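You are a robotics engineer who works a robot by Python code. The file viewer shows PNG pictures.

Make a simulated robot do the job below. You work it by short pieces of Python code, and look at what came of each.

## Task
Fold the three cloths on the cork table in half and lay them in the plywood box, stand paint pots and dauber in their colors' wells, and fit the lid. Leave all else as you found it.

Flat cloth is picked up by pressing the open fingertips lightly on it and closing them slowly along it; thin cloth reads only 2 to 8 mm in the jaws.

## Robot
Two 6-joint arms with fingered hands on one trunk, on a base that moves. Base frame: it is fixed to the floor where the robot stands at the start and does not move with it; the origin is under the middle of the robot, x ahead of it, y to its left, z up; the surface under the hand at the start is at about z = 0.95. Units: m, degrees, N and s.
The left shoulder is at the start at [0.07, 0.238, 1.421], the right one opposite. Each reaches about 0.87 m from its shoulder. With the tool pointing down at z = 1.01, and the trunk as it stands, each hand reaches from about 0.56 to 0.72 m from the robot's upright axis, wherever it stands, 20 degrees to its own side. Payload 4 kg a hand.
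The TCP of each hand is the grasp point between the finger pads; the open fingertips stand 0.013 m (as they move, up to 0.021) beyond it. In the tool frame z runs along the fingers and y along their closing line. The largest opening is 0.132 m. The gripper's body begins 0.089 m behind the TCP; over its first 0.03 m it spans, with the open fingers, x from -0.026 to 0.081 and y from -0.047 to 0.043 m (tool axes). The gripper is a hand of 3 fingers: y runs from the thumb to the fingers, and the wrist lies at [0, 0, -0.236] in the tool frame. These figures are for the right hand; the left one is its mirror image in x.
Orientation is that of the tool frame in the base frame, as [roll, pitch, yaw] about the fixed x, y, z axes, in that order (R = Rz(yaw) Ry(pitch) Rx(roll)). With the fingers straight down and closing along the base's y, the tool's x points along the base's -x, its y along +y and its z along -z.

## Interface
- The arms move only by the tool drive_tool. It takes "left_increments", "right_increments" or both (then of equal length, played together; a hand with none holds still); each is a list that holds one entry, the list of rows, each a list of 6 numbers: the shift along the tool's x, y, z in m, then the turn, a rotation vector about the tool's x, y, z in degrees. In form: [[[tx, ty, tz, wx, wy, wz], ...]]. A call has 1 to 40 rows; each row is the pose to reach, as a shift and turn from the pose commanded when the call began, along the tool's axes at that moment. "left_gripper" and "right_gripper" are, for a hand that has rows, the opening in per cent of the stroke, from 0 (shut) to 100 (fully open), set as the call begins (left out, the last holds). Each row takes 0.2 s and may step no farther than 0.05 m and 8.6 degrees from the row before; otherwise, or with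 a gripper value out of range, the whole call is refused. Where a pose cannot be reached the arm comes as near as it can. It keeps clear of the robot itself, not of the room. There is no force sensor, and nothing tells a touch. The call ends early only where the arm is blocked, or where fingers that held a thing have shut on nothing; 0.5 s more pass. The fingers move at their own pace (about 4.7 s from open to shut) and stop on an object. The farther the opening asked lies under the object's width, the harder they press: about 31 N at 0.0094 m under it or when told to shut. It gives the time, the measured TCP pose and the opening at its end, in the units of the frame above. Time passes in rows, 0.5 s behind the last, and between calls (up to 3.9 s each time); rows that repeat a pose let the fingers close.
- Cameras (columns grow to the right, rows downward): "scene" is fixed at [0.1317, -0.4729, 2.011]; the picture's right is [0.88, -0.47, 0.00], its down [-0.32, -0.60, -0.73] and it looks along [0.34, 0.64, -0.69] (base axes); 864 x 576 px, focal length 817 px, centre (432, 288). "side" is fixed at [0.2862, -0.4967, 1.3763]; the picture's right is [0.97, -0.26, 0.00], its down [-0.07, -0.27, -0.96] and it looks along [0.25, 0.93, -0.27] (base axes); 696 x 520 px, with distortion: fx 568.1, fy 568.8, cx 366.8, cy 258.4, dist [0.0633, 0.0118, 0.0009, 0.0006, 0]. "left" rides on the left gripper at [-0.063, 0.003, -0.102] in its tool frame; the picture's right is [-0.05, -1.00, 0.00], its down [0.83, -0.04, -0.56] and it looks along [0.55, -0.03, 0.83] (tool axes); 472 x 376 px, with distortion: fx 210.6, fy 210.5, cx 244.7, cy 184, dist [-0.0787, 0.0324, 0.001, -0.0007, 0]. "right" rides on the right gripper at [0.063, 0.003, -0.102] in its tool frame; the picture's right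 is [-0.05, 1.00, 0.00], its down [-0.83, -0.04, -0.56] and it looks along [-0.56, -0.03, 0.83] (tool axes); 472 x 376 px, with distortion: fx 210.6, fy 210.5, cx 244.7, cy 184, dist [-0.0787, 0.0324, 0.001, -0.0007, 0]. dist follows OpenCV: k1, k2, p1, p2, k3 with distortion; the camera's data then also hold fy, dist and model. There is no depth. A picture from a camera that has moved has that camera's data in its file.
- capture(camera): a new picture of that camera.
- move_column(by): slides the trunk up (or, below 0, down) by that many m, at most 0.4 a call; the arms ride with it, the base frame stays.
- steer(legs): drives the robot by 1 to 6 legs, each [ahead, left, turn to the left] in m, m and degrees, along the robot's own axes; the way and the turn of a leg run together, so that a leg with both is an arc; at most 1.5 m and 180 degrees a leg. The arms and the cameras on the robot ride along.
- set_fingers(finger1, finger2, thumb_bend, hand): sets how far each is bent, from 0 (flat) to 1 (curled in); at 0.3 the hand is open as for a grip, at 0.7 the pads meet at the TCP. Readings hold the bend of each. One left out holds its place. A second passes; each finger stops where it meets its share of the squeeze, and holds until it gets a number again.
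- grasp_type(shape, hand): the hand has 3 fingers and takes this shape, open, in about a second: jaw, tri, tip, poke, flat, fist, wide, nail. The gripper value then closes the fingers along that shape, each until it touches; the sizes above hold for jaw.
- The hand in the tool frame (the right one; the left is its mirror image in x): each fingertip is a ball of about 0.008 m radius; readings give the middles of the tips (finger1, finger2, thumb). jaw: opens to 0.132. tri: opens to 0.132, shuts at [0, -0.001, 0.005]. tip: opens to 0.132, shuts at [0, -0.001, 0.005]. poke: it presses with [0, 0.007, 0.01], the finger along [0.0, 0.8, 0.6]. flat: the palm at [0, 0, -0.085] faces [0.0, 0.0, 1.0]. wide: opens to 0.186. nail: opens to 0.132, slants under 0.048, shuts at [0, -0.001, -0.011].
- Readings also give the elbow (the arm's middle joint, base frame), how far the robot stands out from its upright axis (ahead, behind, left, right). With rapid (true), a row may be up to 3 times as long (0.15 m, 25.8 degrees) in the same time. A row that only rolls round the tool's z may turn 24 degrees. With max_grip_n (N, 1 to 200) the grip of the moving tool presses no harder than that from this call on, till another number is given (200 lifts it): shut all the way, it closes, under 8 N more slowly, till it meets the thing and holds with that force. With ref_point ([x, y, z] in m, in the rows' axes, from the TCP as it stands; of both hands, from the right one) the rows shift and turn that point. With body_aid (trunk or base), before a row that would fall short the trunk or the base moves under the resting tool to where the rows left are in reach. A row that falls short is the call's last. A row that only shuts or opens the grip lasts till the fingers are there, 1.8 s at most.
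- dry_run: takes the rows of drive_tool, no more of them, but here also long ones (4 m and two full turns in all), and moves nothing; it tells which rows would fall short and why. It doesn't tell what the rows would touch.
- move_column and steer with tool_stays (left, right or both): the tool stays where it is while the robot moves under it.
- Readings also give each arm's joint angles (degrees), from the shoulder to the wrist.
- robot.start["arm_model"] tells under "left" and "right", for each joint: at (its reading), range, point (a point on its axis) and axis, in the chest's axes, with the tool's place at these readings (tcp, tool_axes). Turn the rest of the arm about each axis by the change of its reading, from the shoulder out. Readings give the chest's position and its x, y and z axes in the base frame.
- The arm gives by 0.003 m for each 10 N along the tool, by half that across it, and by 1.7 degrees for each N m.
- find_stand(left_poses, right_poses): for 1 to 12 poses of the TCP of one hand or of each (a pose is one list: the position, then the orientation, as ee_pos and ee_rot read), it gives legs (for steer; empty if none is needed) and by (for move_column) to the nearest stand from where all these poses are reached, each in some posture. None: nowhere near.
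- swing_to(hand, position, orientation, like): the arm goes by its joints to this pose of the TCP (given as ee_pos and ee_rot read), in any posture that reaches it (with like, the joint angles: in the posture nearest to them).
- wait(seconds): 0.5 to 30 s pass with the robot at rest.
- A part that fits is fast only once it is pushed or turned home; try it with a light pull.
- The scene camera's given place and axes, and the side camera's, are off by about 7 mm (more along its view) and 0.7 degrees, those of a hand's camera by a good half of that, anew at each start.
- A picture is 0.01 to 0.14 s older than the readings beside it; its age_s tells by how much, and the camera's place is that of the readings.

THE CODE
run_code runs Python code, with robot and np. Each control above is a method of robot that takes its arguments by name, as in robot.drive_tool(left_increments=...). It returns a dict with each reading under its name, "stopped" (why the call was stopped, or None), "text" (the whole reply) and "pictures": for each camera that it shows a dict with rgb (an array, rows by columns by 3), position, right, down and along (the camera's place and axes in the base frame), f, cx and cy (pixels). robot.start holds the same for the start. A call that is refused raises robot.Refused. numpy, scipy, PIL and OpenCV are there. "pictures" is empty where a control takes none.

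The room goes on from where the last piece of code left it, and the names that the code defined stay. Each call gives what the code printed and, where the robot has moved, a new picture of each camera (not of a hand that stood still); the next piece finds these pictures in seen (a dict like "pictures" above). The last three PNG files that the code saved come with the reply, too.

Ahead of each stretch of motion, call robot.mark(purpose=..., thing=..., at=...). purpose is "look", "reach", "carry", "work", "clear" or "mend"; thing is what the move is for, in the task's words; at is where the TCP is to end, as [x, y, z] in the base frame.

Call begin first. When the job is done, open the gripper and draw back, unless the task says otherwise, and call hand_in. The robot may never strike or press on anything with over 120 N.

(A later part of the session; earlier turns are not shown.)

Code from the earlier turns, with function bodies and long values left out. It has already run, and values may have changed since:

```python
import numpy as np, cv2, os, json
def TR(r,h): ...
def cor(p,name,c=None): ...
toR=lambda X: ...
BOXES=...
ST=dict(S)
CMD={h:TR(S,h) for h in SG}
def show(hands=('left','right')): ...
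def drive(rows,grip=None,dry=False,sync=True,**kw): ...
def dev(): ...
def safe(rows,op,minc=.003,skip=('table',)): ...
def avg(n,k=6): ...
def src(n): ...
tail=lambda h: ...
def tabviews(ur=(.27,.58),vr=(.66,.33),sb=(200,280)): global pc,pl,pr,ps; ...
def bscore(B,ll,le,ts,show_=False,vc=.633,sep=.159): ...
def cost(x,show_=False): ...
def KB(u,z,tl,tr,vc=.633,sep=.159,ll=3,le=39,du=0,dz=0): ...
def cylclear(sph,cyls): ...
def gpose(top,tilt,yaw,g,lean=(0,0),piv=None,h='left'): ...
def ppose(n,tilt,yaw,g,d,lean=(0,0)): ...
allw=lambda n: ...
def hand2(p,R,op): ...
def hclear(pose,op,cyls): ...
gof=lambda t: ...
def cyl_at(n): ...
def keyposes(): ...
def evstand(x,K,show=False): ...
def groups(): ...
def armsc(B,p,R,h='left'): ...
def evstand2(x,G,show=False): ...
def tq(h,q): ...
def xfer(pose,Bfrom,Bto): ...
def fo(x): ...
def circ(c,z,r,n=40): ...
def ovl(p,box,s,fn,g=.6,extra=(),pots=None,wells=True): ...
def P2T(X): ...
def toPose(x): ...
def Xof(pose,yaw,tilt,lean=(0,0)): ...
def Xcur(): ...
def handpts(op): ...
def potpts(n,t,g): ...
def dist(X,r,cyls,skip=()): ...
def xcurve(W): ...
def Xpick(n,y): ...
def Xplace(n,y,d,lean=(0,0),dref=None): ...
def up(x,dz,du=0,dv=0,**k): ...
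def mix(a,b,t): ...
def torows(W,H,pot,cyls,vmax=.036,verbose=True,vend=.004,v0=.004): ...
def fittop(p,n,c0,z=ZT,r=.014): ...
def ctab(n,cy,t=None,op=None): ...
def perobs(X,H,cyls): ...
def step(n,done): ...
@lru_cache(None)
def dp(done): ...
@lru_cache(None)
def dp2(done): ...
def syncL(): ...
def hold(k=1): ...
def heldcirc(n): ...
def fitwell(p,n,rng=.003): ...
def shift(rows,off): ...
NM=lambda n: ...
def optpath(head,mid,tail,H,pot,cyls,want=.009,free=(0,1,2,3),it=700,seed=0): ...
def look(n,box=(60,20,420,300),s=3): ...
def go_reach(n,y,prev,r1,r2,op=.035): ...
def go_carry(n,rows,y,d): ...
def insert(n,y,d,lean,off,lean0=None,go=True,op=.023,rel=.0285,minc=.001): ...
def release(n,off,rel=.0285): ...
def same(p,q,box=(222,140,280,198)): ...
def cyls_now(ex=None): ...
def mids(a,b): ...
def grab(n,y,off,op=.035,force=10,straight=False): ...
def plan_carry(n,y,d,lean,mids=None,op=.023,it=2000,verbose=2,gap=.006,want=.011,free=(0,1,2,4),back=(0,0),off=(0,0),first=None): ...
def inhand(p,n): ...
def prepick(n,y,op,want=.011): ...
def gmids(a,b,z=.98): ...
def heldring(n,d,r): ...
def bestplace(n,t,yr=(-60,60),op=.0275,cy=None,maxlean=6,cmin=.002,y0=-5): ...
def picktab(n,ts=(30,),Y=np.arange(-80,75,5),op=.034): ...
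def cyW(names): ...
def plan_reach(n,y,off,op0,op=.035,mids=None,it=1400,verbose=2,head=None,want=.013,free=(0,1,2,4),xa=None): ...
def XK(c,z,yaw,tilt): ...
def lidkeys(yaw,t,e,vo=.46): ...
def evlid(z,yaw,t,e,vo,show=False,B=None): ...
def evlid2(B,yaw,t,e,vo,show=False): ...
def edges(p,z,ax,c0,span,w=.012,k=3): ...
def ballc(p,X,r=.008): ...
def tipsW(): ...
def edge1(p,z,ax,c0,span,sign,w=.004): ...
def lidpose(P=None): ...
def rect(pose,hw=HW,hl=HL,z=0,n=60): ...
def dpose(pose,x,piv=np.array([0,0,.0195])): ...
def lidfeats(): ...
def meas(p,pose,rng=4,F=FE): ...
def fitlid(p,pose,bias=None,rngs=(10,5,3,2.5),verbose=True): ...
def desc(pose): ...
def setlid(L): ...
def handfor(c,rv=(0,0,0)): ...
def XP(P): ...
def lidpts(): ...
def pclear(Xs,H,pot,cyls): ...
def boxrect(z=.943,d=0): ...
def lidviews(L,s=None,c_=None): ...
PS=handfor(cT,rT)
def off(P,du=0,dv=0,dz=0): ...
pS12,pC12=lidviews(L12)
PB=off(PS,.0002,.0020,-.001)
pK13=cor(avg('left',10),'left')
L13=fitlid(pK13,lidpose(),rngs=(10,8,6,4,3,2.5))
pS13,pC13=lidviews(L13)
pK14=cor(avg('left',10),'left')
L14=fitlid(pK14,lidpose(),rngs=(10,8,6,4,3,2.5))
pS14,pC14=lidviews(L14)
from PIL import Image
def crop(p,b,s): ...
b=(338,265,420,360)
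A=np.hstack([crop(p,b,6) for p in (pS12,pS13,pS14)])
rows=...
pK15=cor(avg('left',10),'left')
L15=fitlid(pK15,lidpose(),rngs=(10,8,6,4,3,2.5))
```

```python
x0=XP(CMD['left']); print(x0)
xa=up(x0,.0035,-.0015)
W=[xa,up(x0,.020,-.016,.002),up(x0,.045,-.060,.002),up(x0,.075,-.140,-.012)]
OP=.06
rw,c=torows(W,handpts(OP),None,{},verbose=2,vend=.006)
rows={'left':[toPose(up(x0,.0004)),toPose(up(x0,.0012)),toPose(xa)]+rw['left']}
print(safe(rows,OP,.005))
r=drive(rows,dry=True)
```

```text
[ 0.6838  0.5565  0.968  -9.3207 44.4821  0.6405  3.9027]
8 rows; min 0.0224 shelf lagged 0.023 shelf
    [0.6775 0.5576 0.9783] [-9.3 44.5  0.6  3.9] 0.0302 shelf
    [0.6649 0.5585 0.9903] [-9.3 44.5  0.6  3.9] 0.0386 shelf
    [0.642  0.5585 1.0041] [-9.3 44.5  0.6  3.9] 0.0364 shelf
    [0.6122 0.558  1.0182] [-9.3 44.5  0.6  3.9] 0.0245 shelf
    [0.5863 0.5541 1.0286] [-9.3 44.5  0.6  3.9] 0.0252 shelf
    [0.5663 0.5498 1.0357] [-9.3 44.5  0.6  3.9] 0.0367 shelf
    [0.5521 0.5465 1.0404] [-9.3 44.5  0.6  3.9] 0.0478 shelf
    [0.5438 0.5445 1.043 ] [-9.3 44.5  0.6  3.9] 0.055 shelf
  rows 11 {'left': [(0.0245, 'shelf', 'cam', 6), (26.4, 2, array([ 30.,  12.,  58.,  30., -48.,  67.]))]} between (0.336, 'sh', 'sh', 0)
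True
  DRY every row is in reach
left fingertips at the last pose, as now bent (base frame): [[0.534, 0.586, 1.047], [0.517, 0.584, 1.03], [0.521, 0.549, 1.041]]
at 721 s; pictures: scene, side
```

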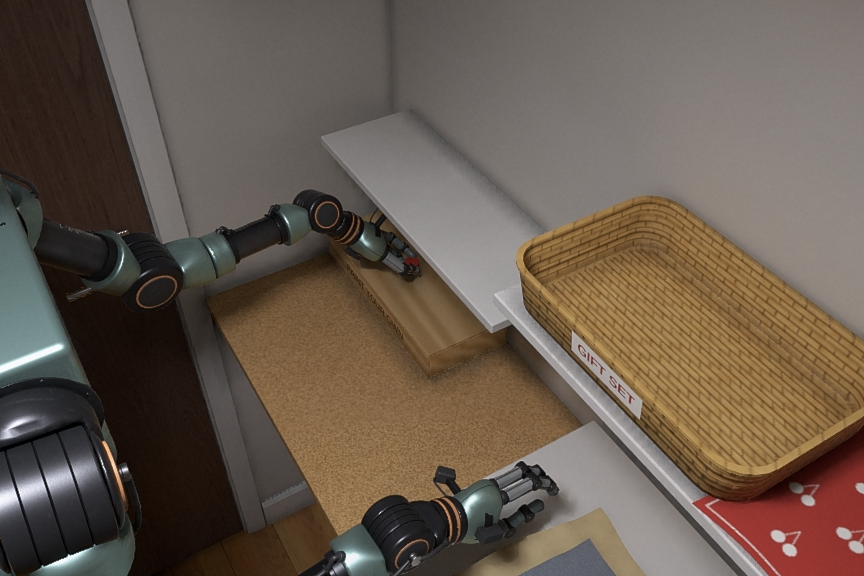

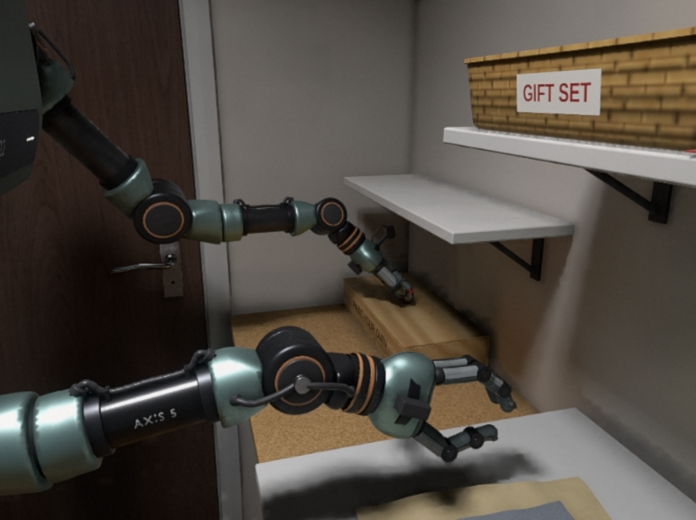

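```python
robot.mark(purpose='clear',thing='lid',at=[float(v) for v in rows['left'][-1][0]])
r=drive({'left':[toPose(up(x0,.0004)),toPose(up(x0,.0018))]},{'left':.038},sync=False)
print(ST['left_opening']); dev()
if ST['left_opening']>.031 and not r['stopped']:
    r=drive({'left':[toPose(up(x0,.0045,-.002))]+rw['left']},{'left':.075},sync=False)
    dev()
show()
pS16,pC16=lidviews(L15)
pK16=cor(avg('left',12),'left')
a=np.clip(pK16['rgb'],0,255)/255.
Image.fromarray((255*a**.6).astype(np.uint8)).resize((1416,1128),Image.LANCZOS).save('z3.png')
```

```text
0.0374
   left meas-cmd mm [0.6 1.1 1. ] deg [ 0.1 -0.3  0.1] tips [[0.7001, 0.5833, 0.9742], [0.6836, 0.584, 0.957], [0.683, 0.5295, 0.9699]]
   right meas-cmd mm [-0.3  0.6  0.5] deg [0. 0. 0.] tips [[0.5746, -0.002, 1.0469], [0.5746, -0.0268, 1.0499], [0.5603, -0.019, 1.0147]]
   left meas-cmd mm [-0.   1.   0.1] deg [ 0.1 -0.2  0.1] tips [[0.5633, 0.5881, 1.045], [0.5468, 0.59, 1.0274], [0.5392, 0.4997, 1.0431]]
   right meas-cmd mm [-0.2  0.7  0.4] deg [0. 0. 0.] tips [[0.5747, -0.0019, 1.0468], [0.5747, -0.0267, 1.0498], [0.5604, -0.0189, 1.0146]]
t 725.9 stopped None base [-0.0539, 0.232, 3.6] chest [-0.0497  0.2337  3.6578  1.4292]
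  left room [0.5437 0.5455 1.0431] z-axis [ 0.686 -0.159 -0.71 ] y-axis [ 0.159  0.985 -0.067] open 0.0751 q [  4.4  22.4 105.6  30.1 -64.3  86.9] tips [[-0.0124, 0.0449, 0.0053], [0.0118, 0.0454, 0.0062], [0.0001, -0.0458, 0.0042]]
  right room [ 0.5638 -0.0164  1.0336] z-axis [ 0.93  -0.02  -0.368] y-axis [0.368 0.101 0.924] open 0.0211 q [ -6.7   3.8 104.5  -2.7 -29.4   0.6] tips [[0.0129, 0.0177, 0.005], [-0.0121, 0.0179, 0.0044], [-0.0005, -0.0191, 0.0039]]
at 726 s; pictures: scene, left, side, z1.png, z2.png, z3.png
```

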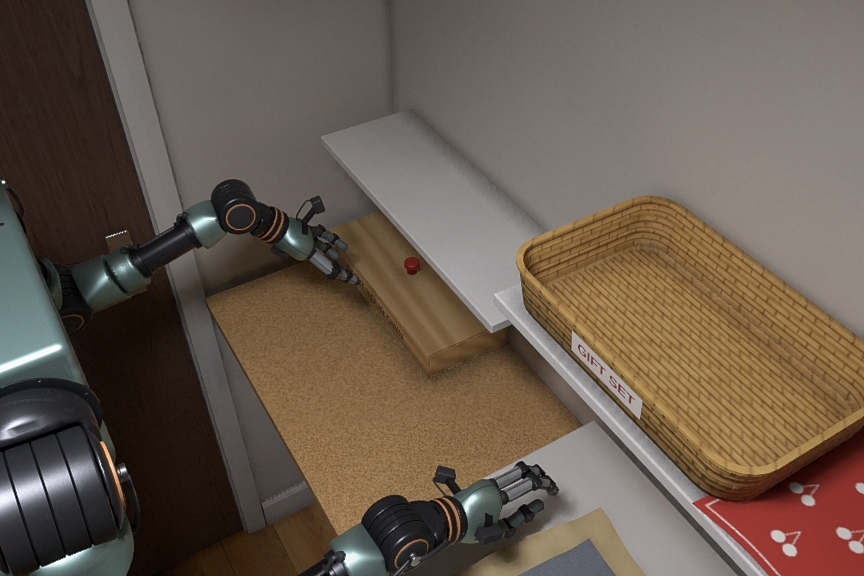

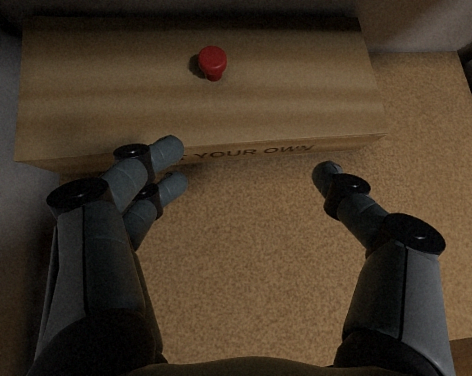

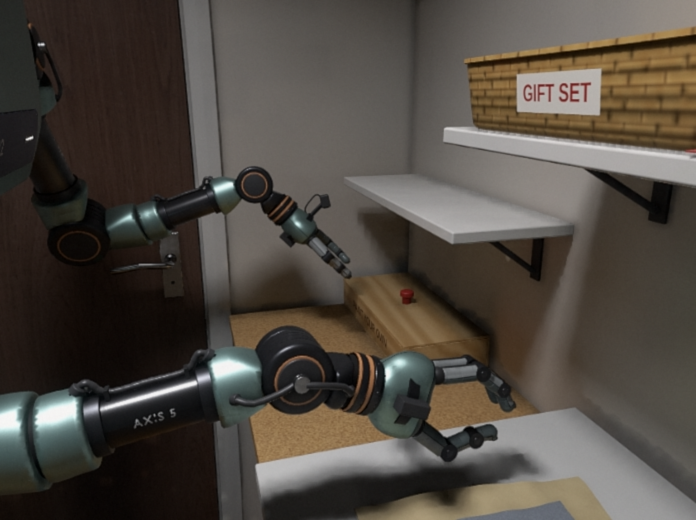

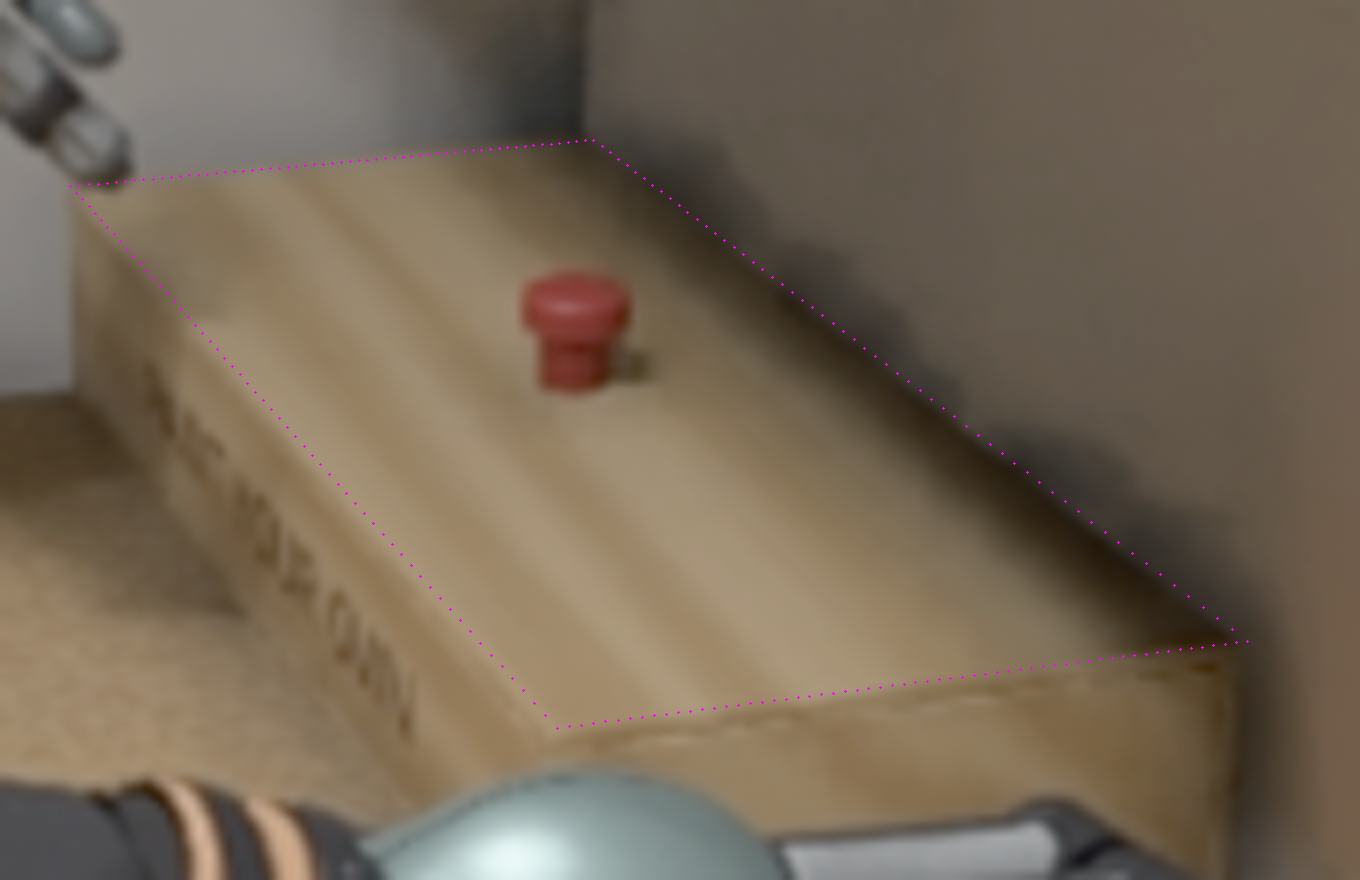

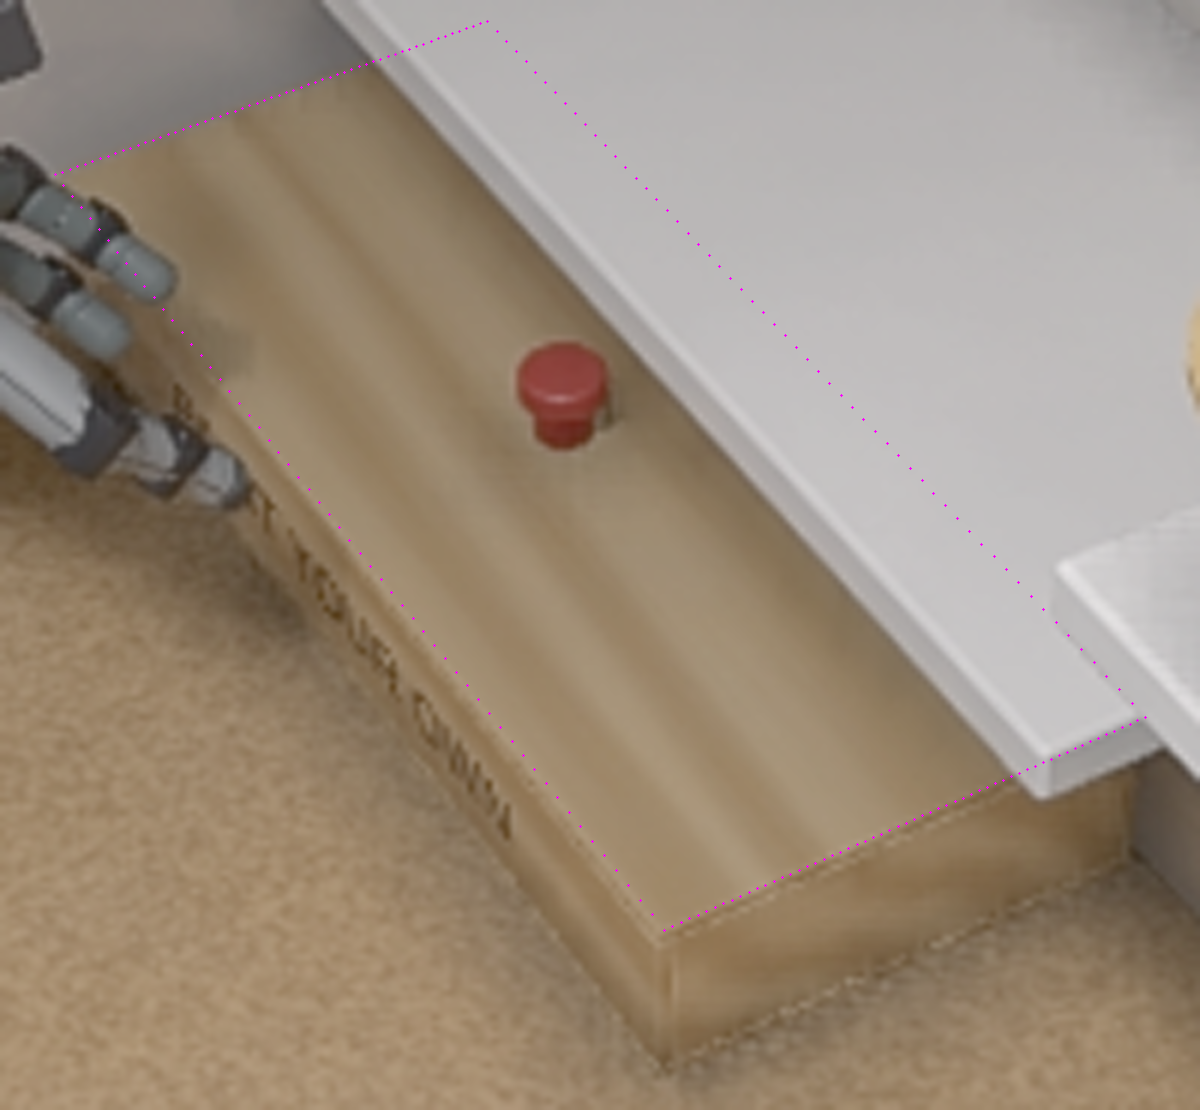

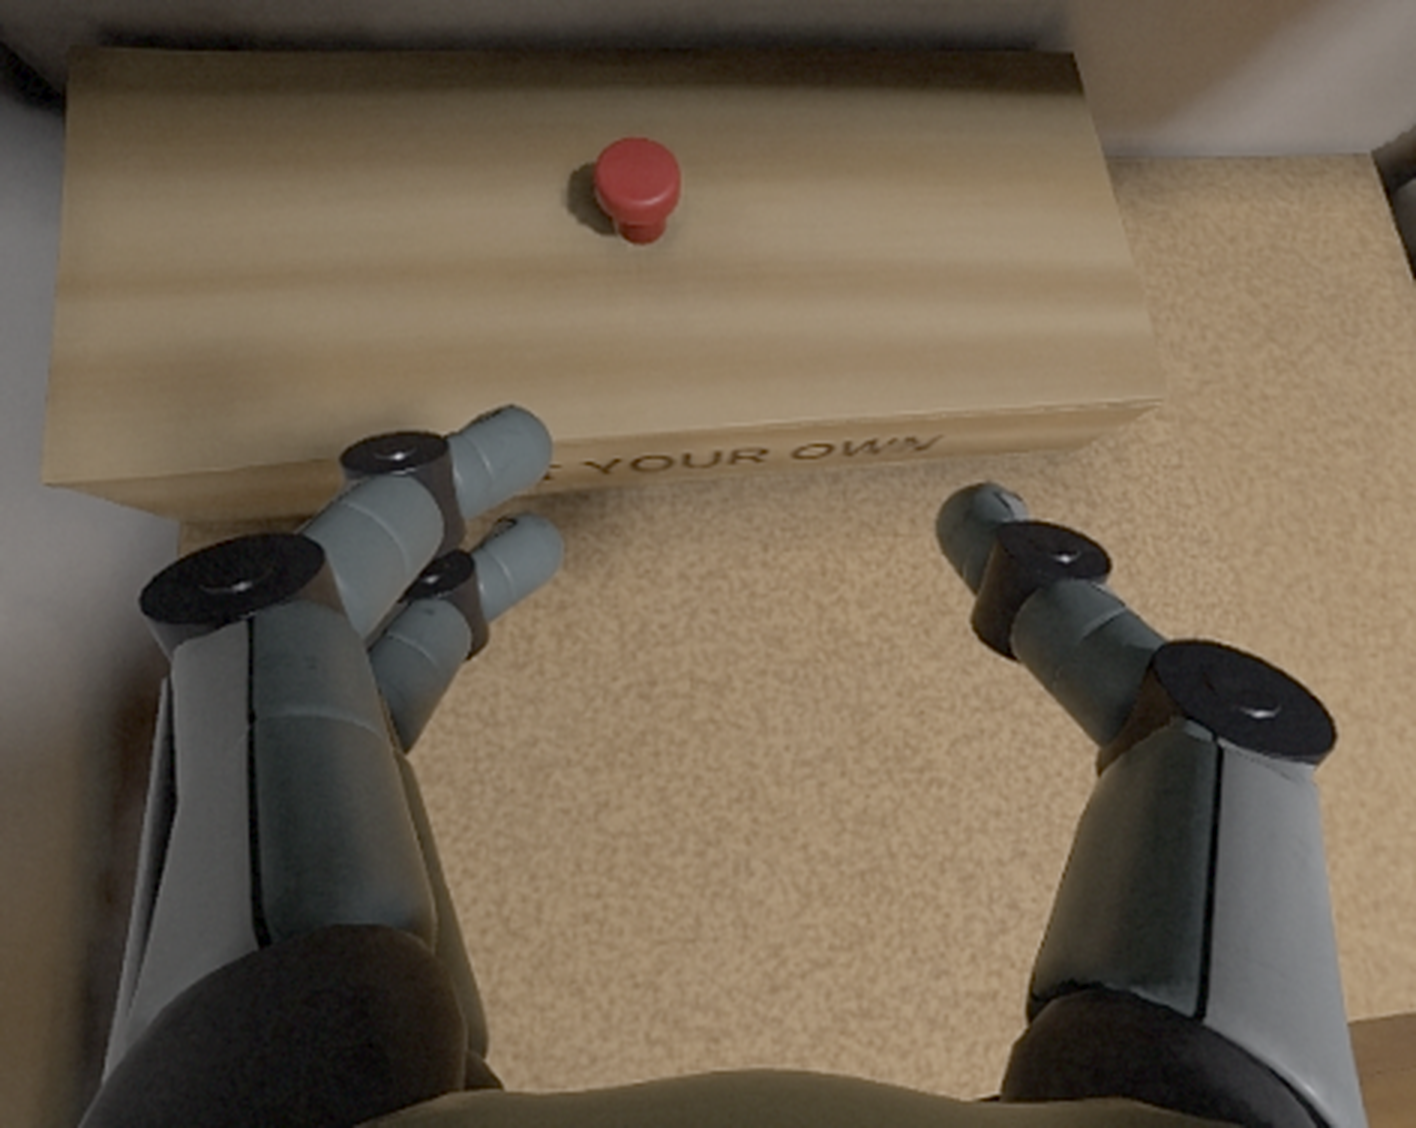

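```python
S=robot.start['pictures']
def u8(a): return np.clip(a,0,255).astype(np.uint8)
Image.fromarray(np.vstack([u8(S['scene']['rgb']),u8(pC16['rgb'])])).save('z1.png')
Image.fromarray(np.hstack([u8(S['side']['rgb']),u8(pS16['rgb'])])).save('z2.png')
pr=robot.capture(camera='right')['pictures']['right']
Image.fromarray(np.hstack([u8(S['right']['rgb']),u8(pr['rgb'])])).resize((1416,564)).save('z3.png')
```

```text
at 726 s; pictures: z1.png, z2.png, z3.png
```

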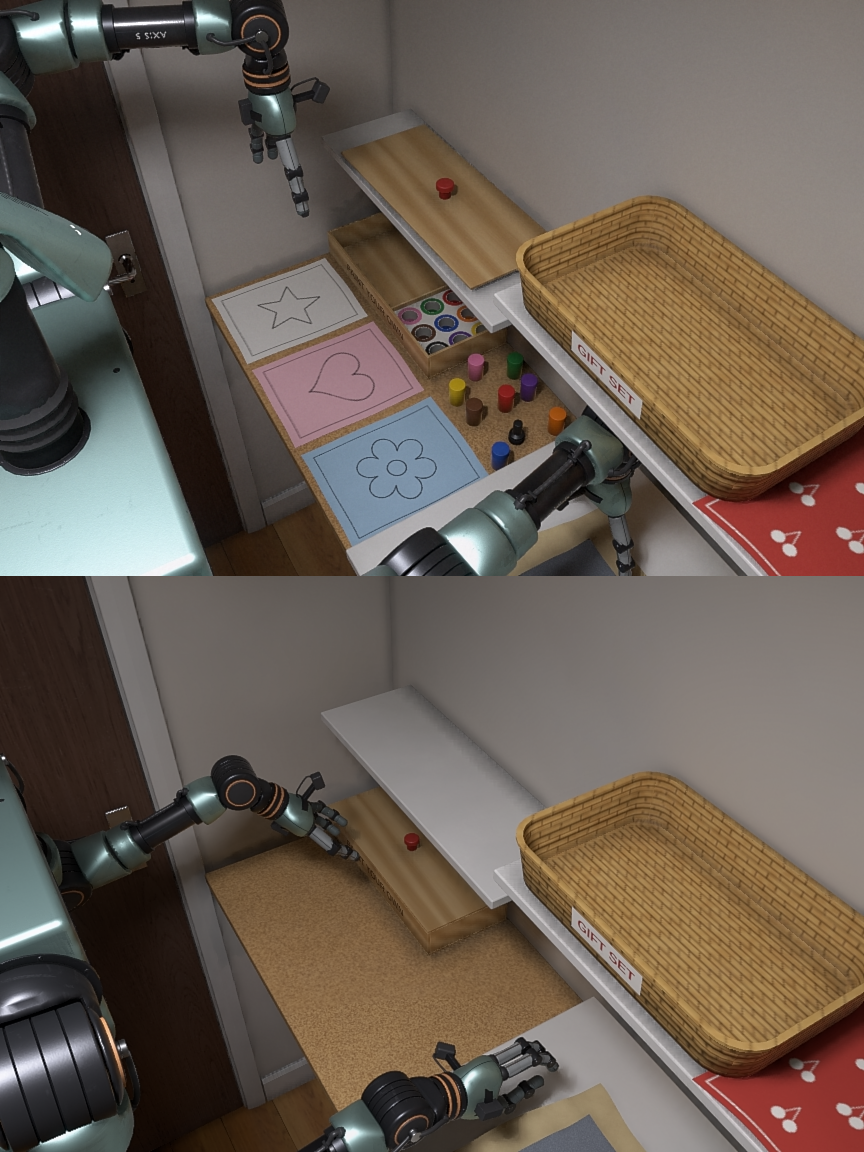

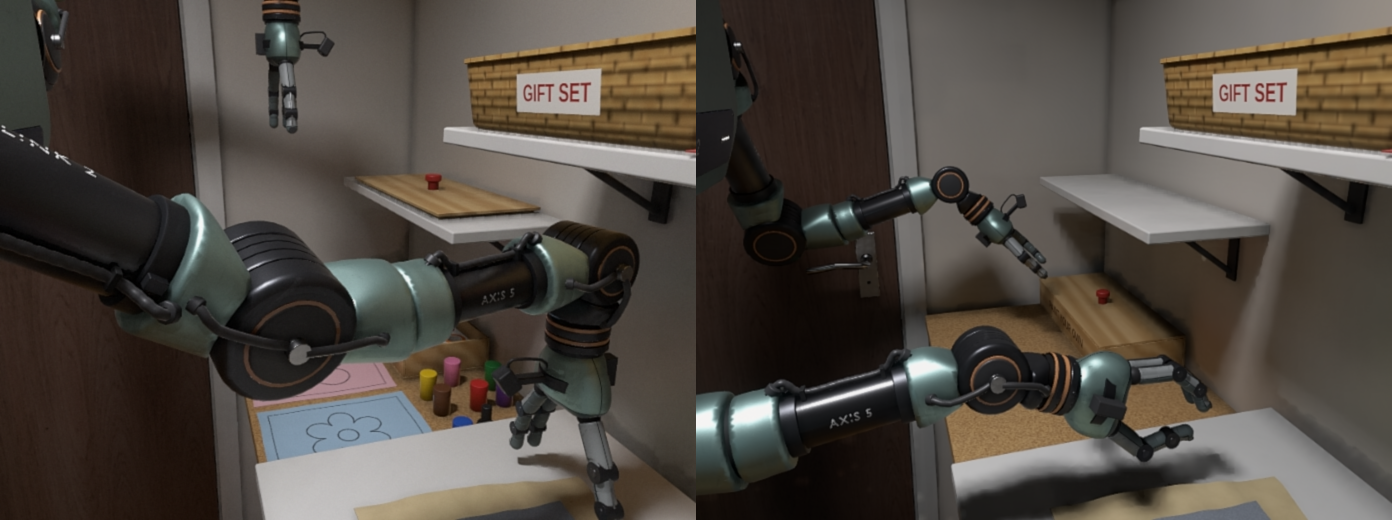

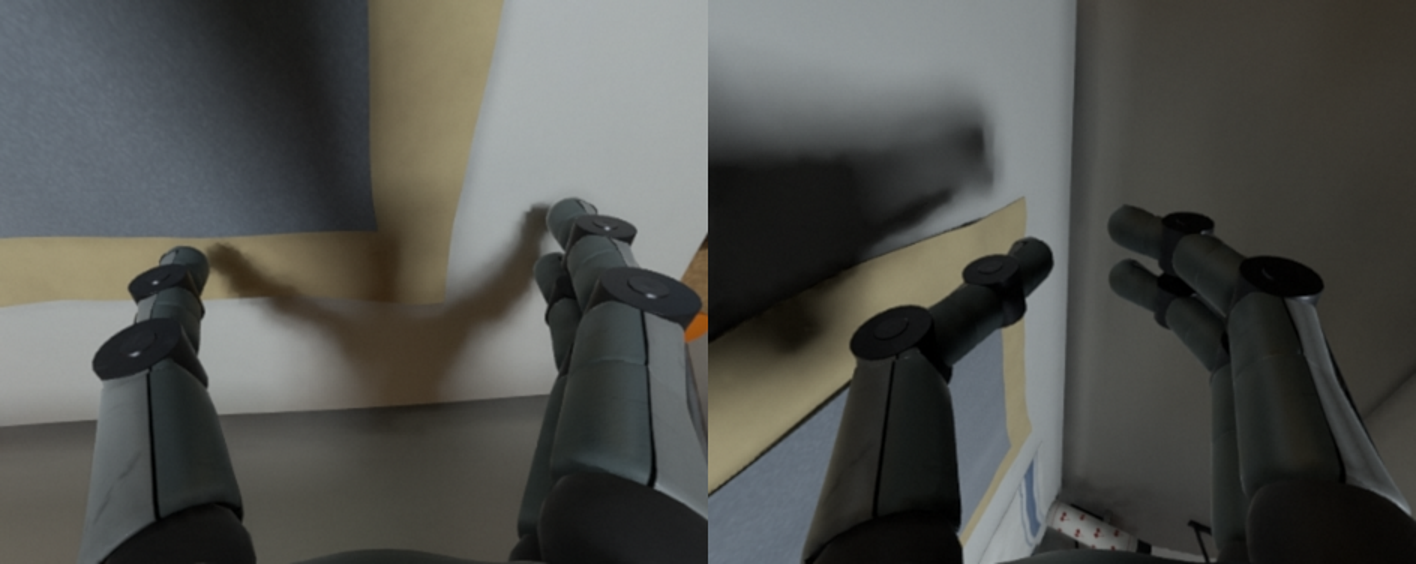

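Request:
hand_in()

```text
Handed in.
```

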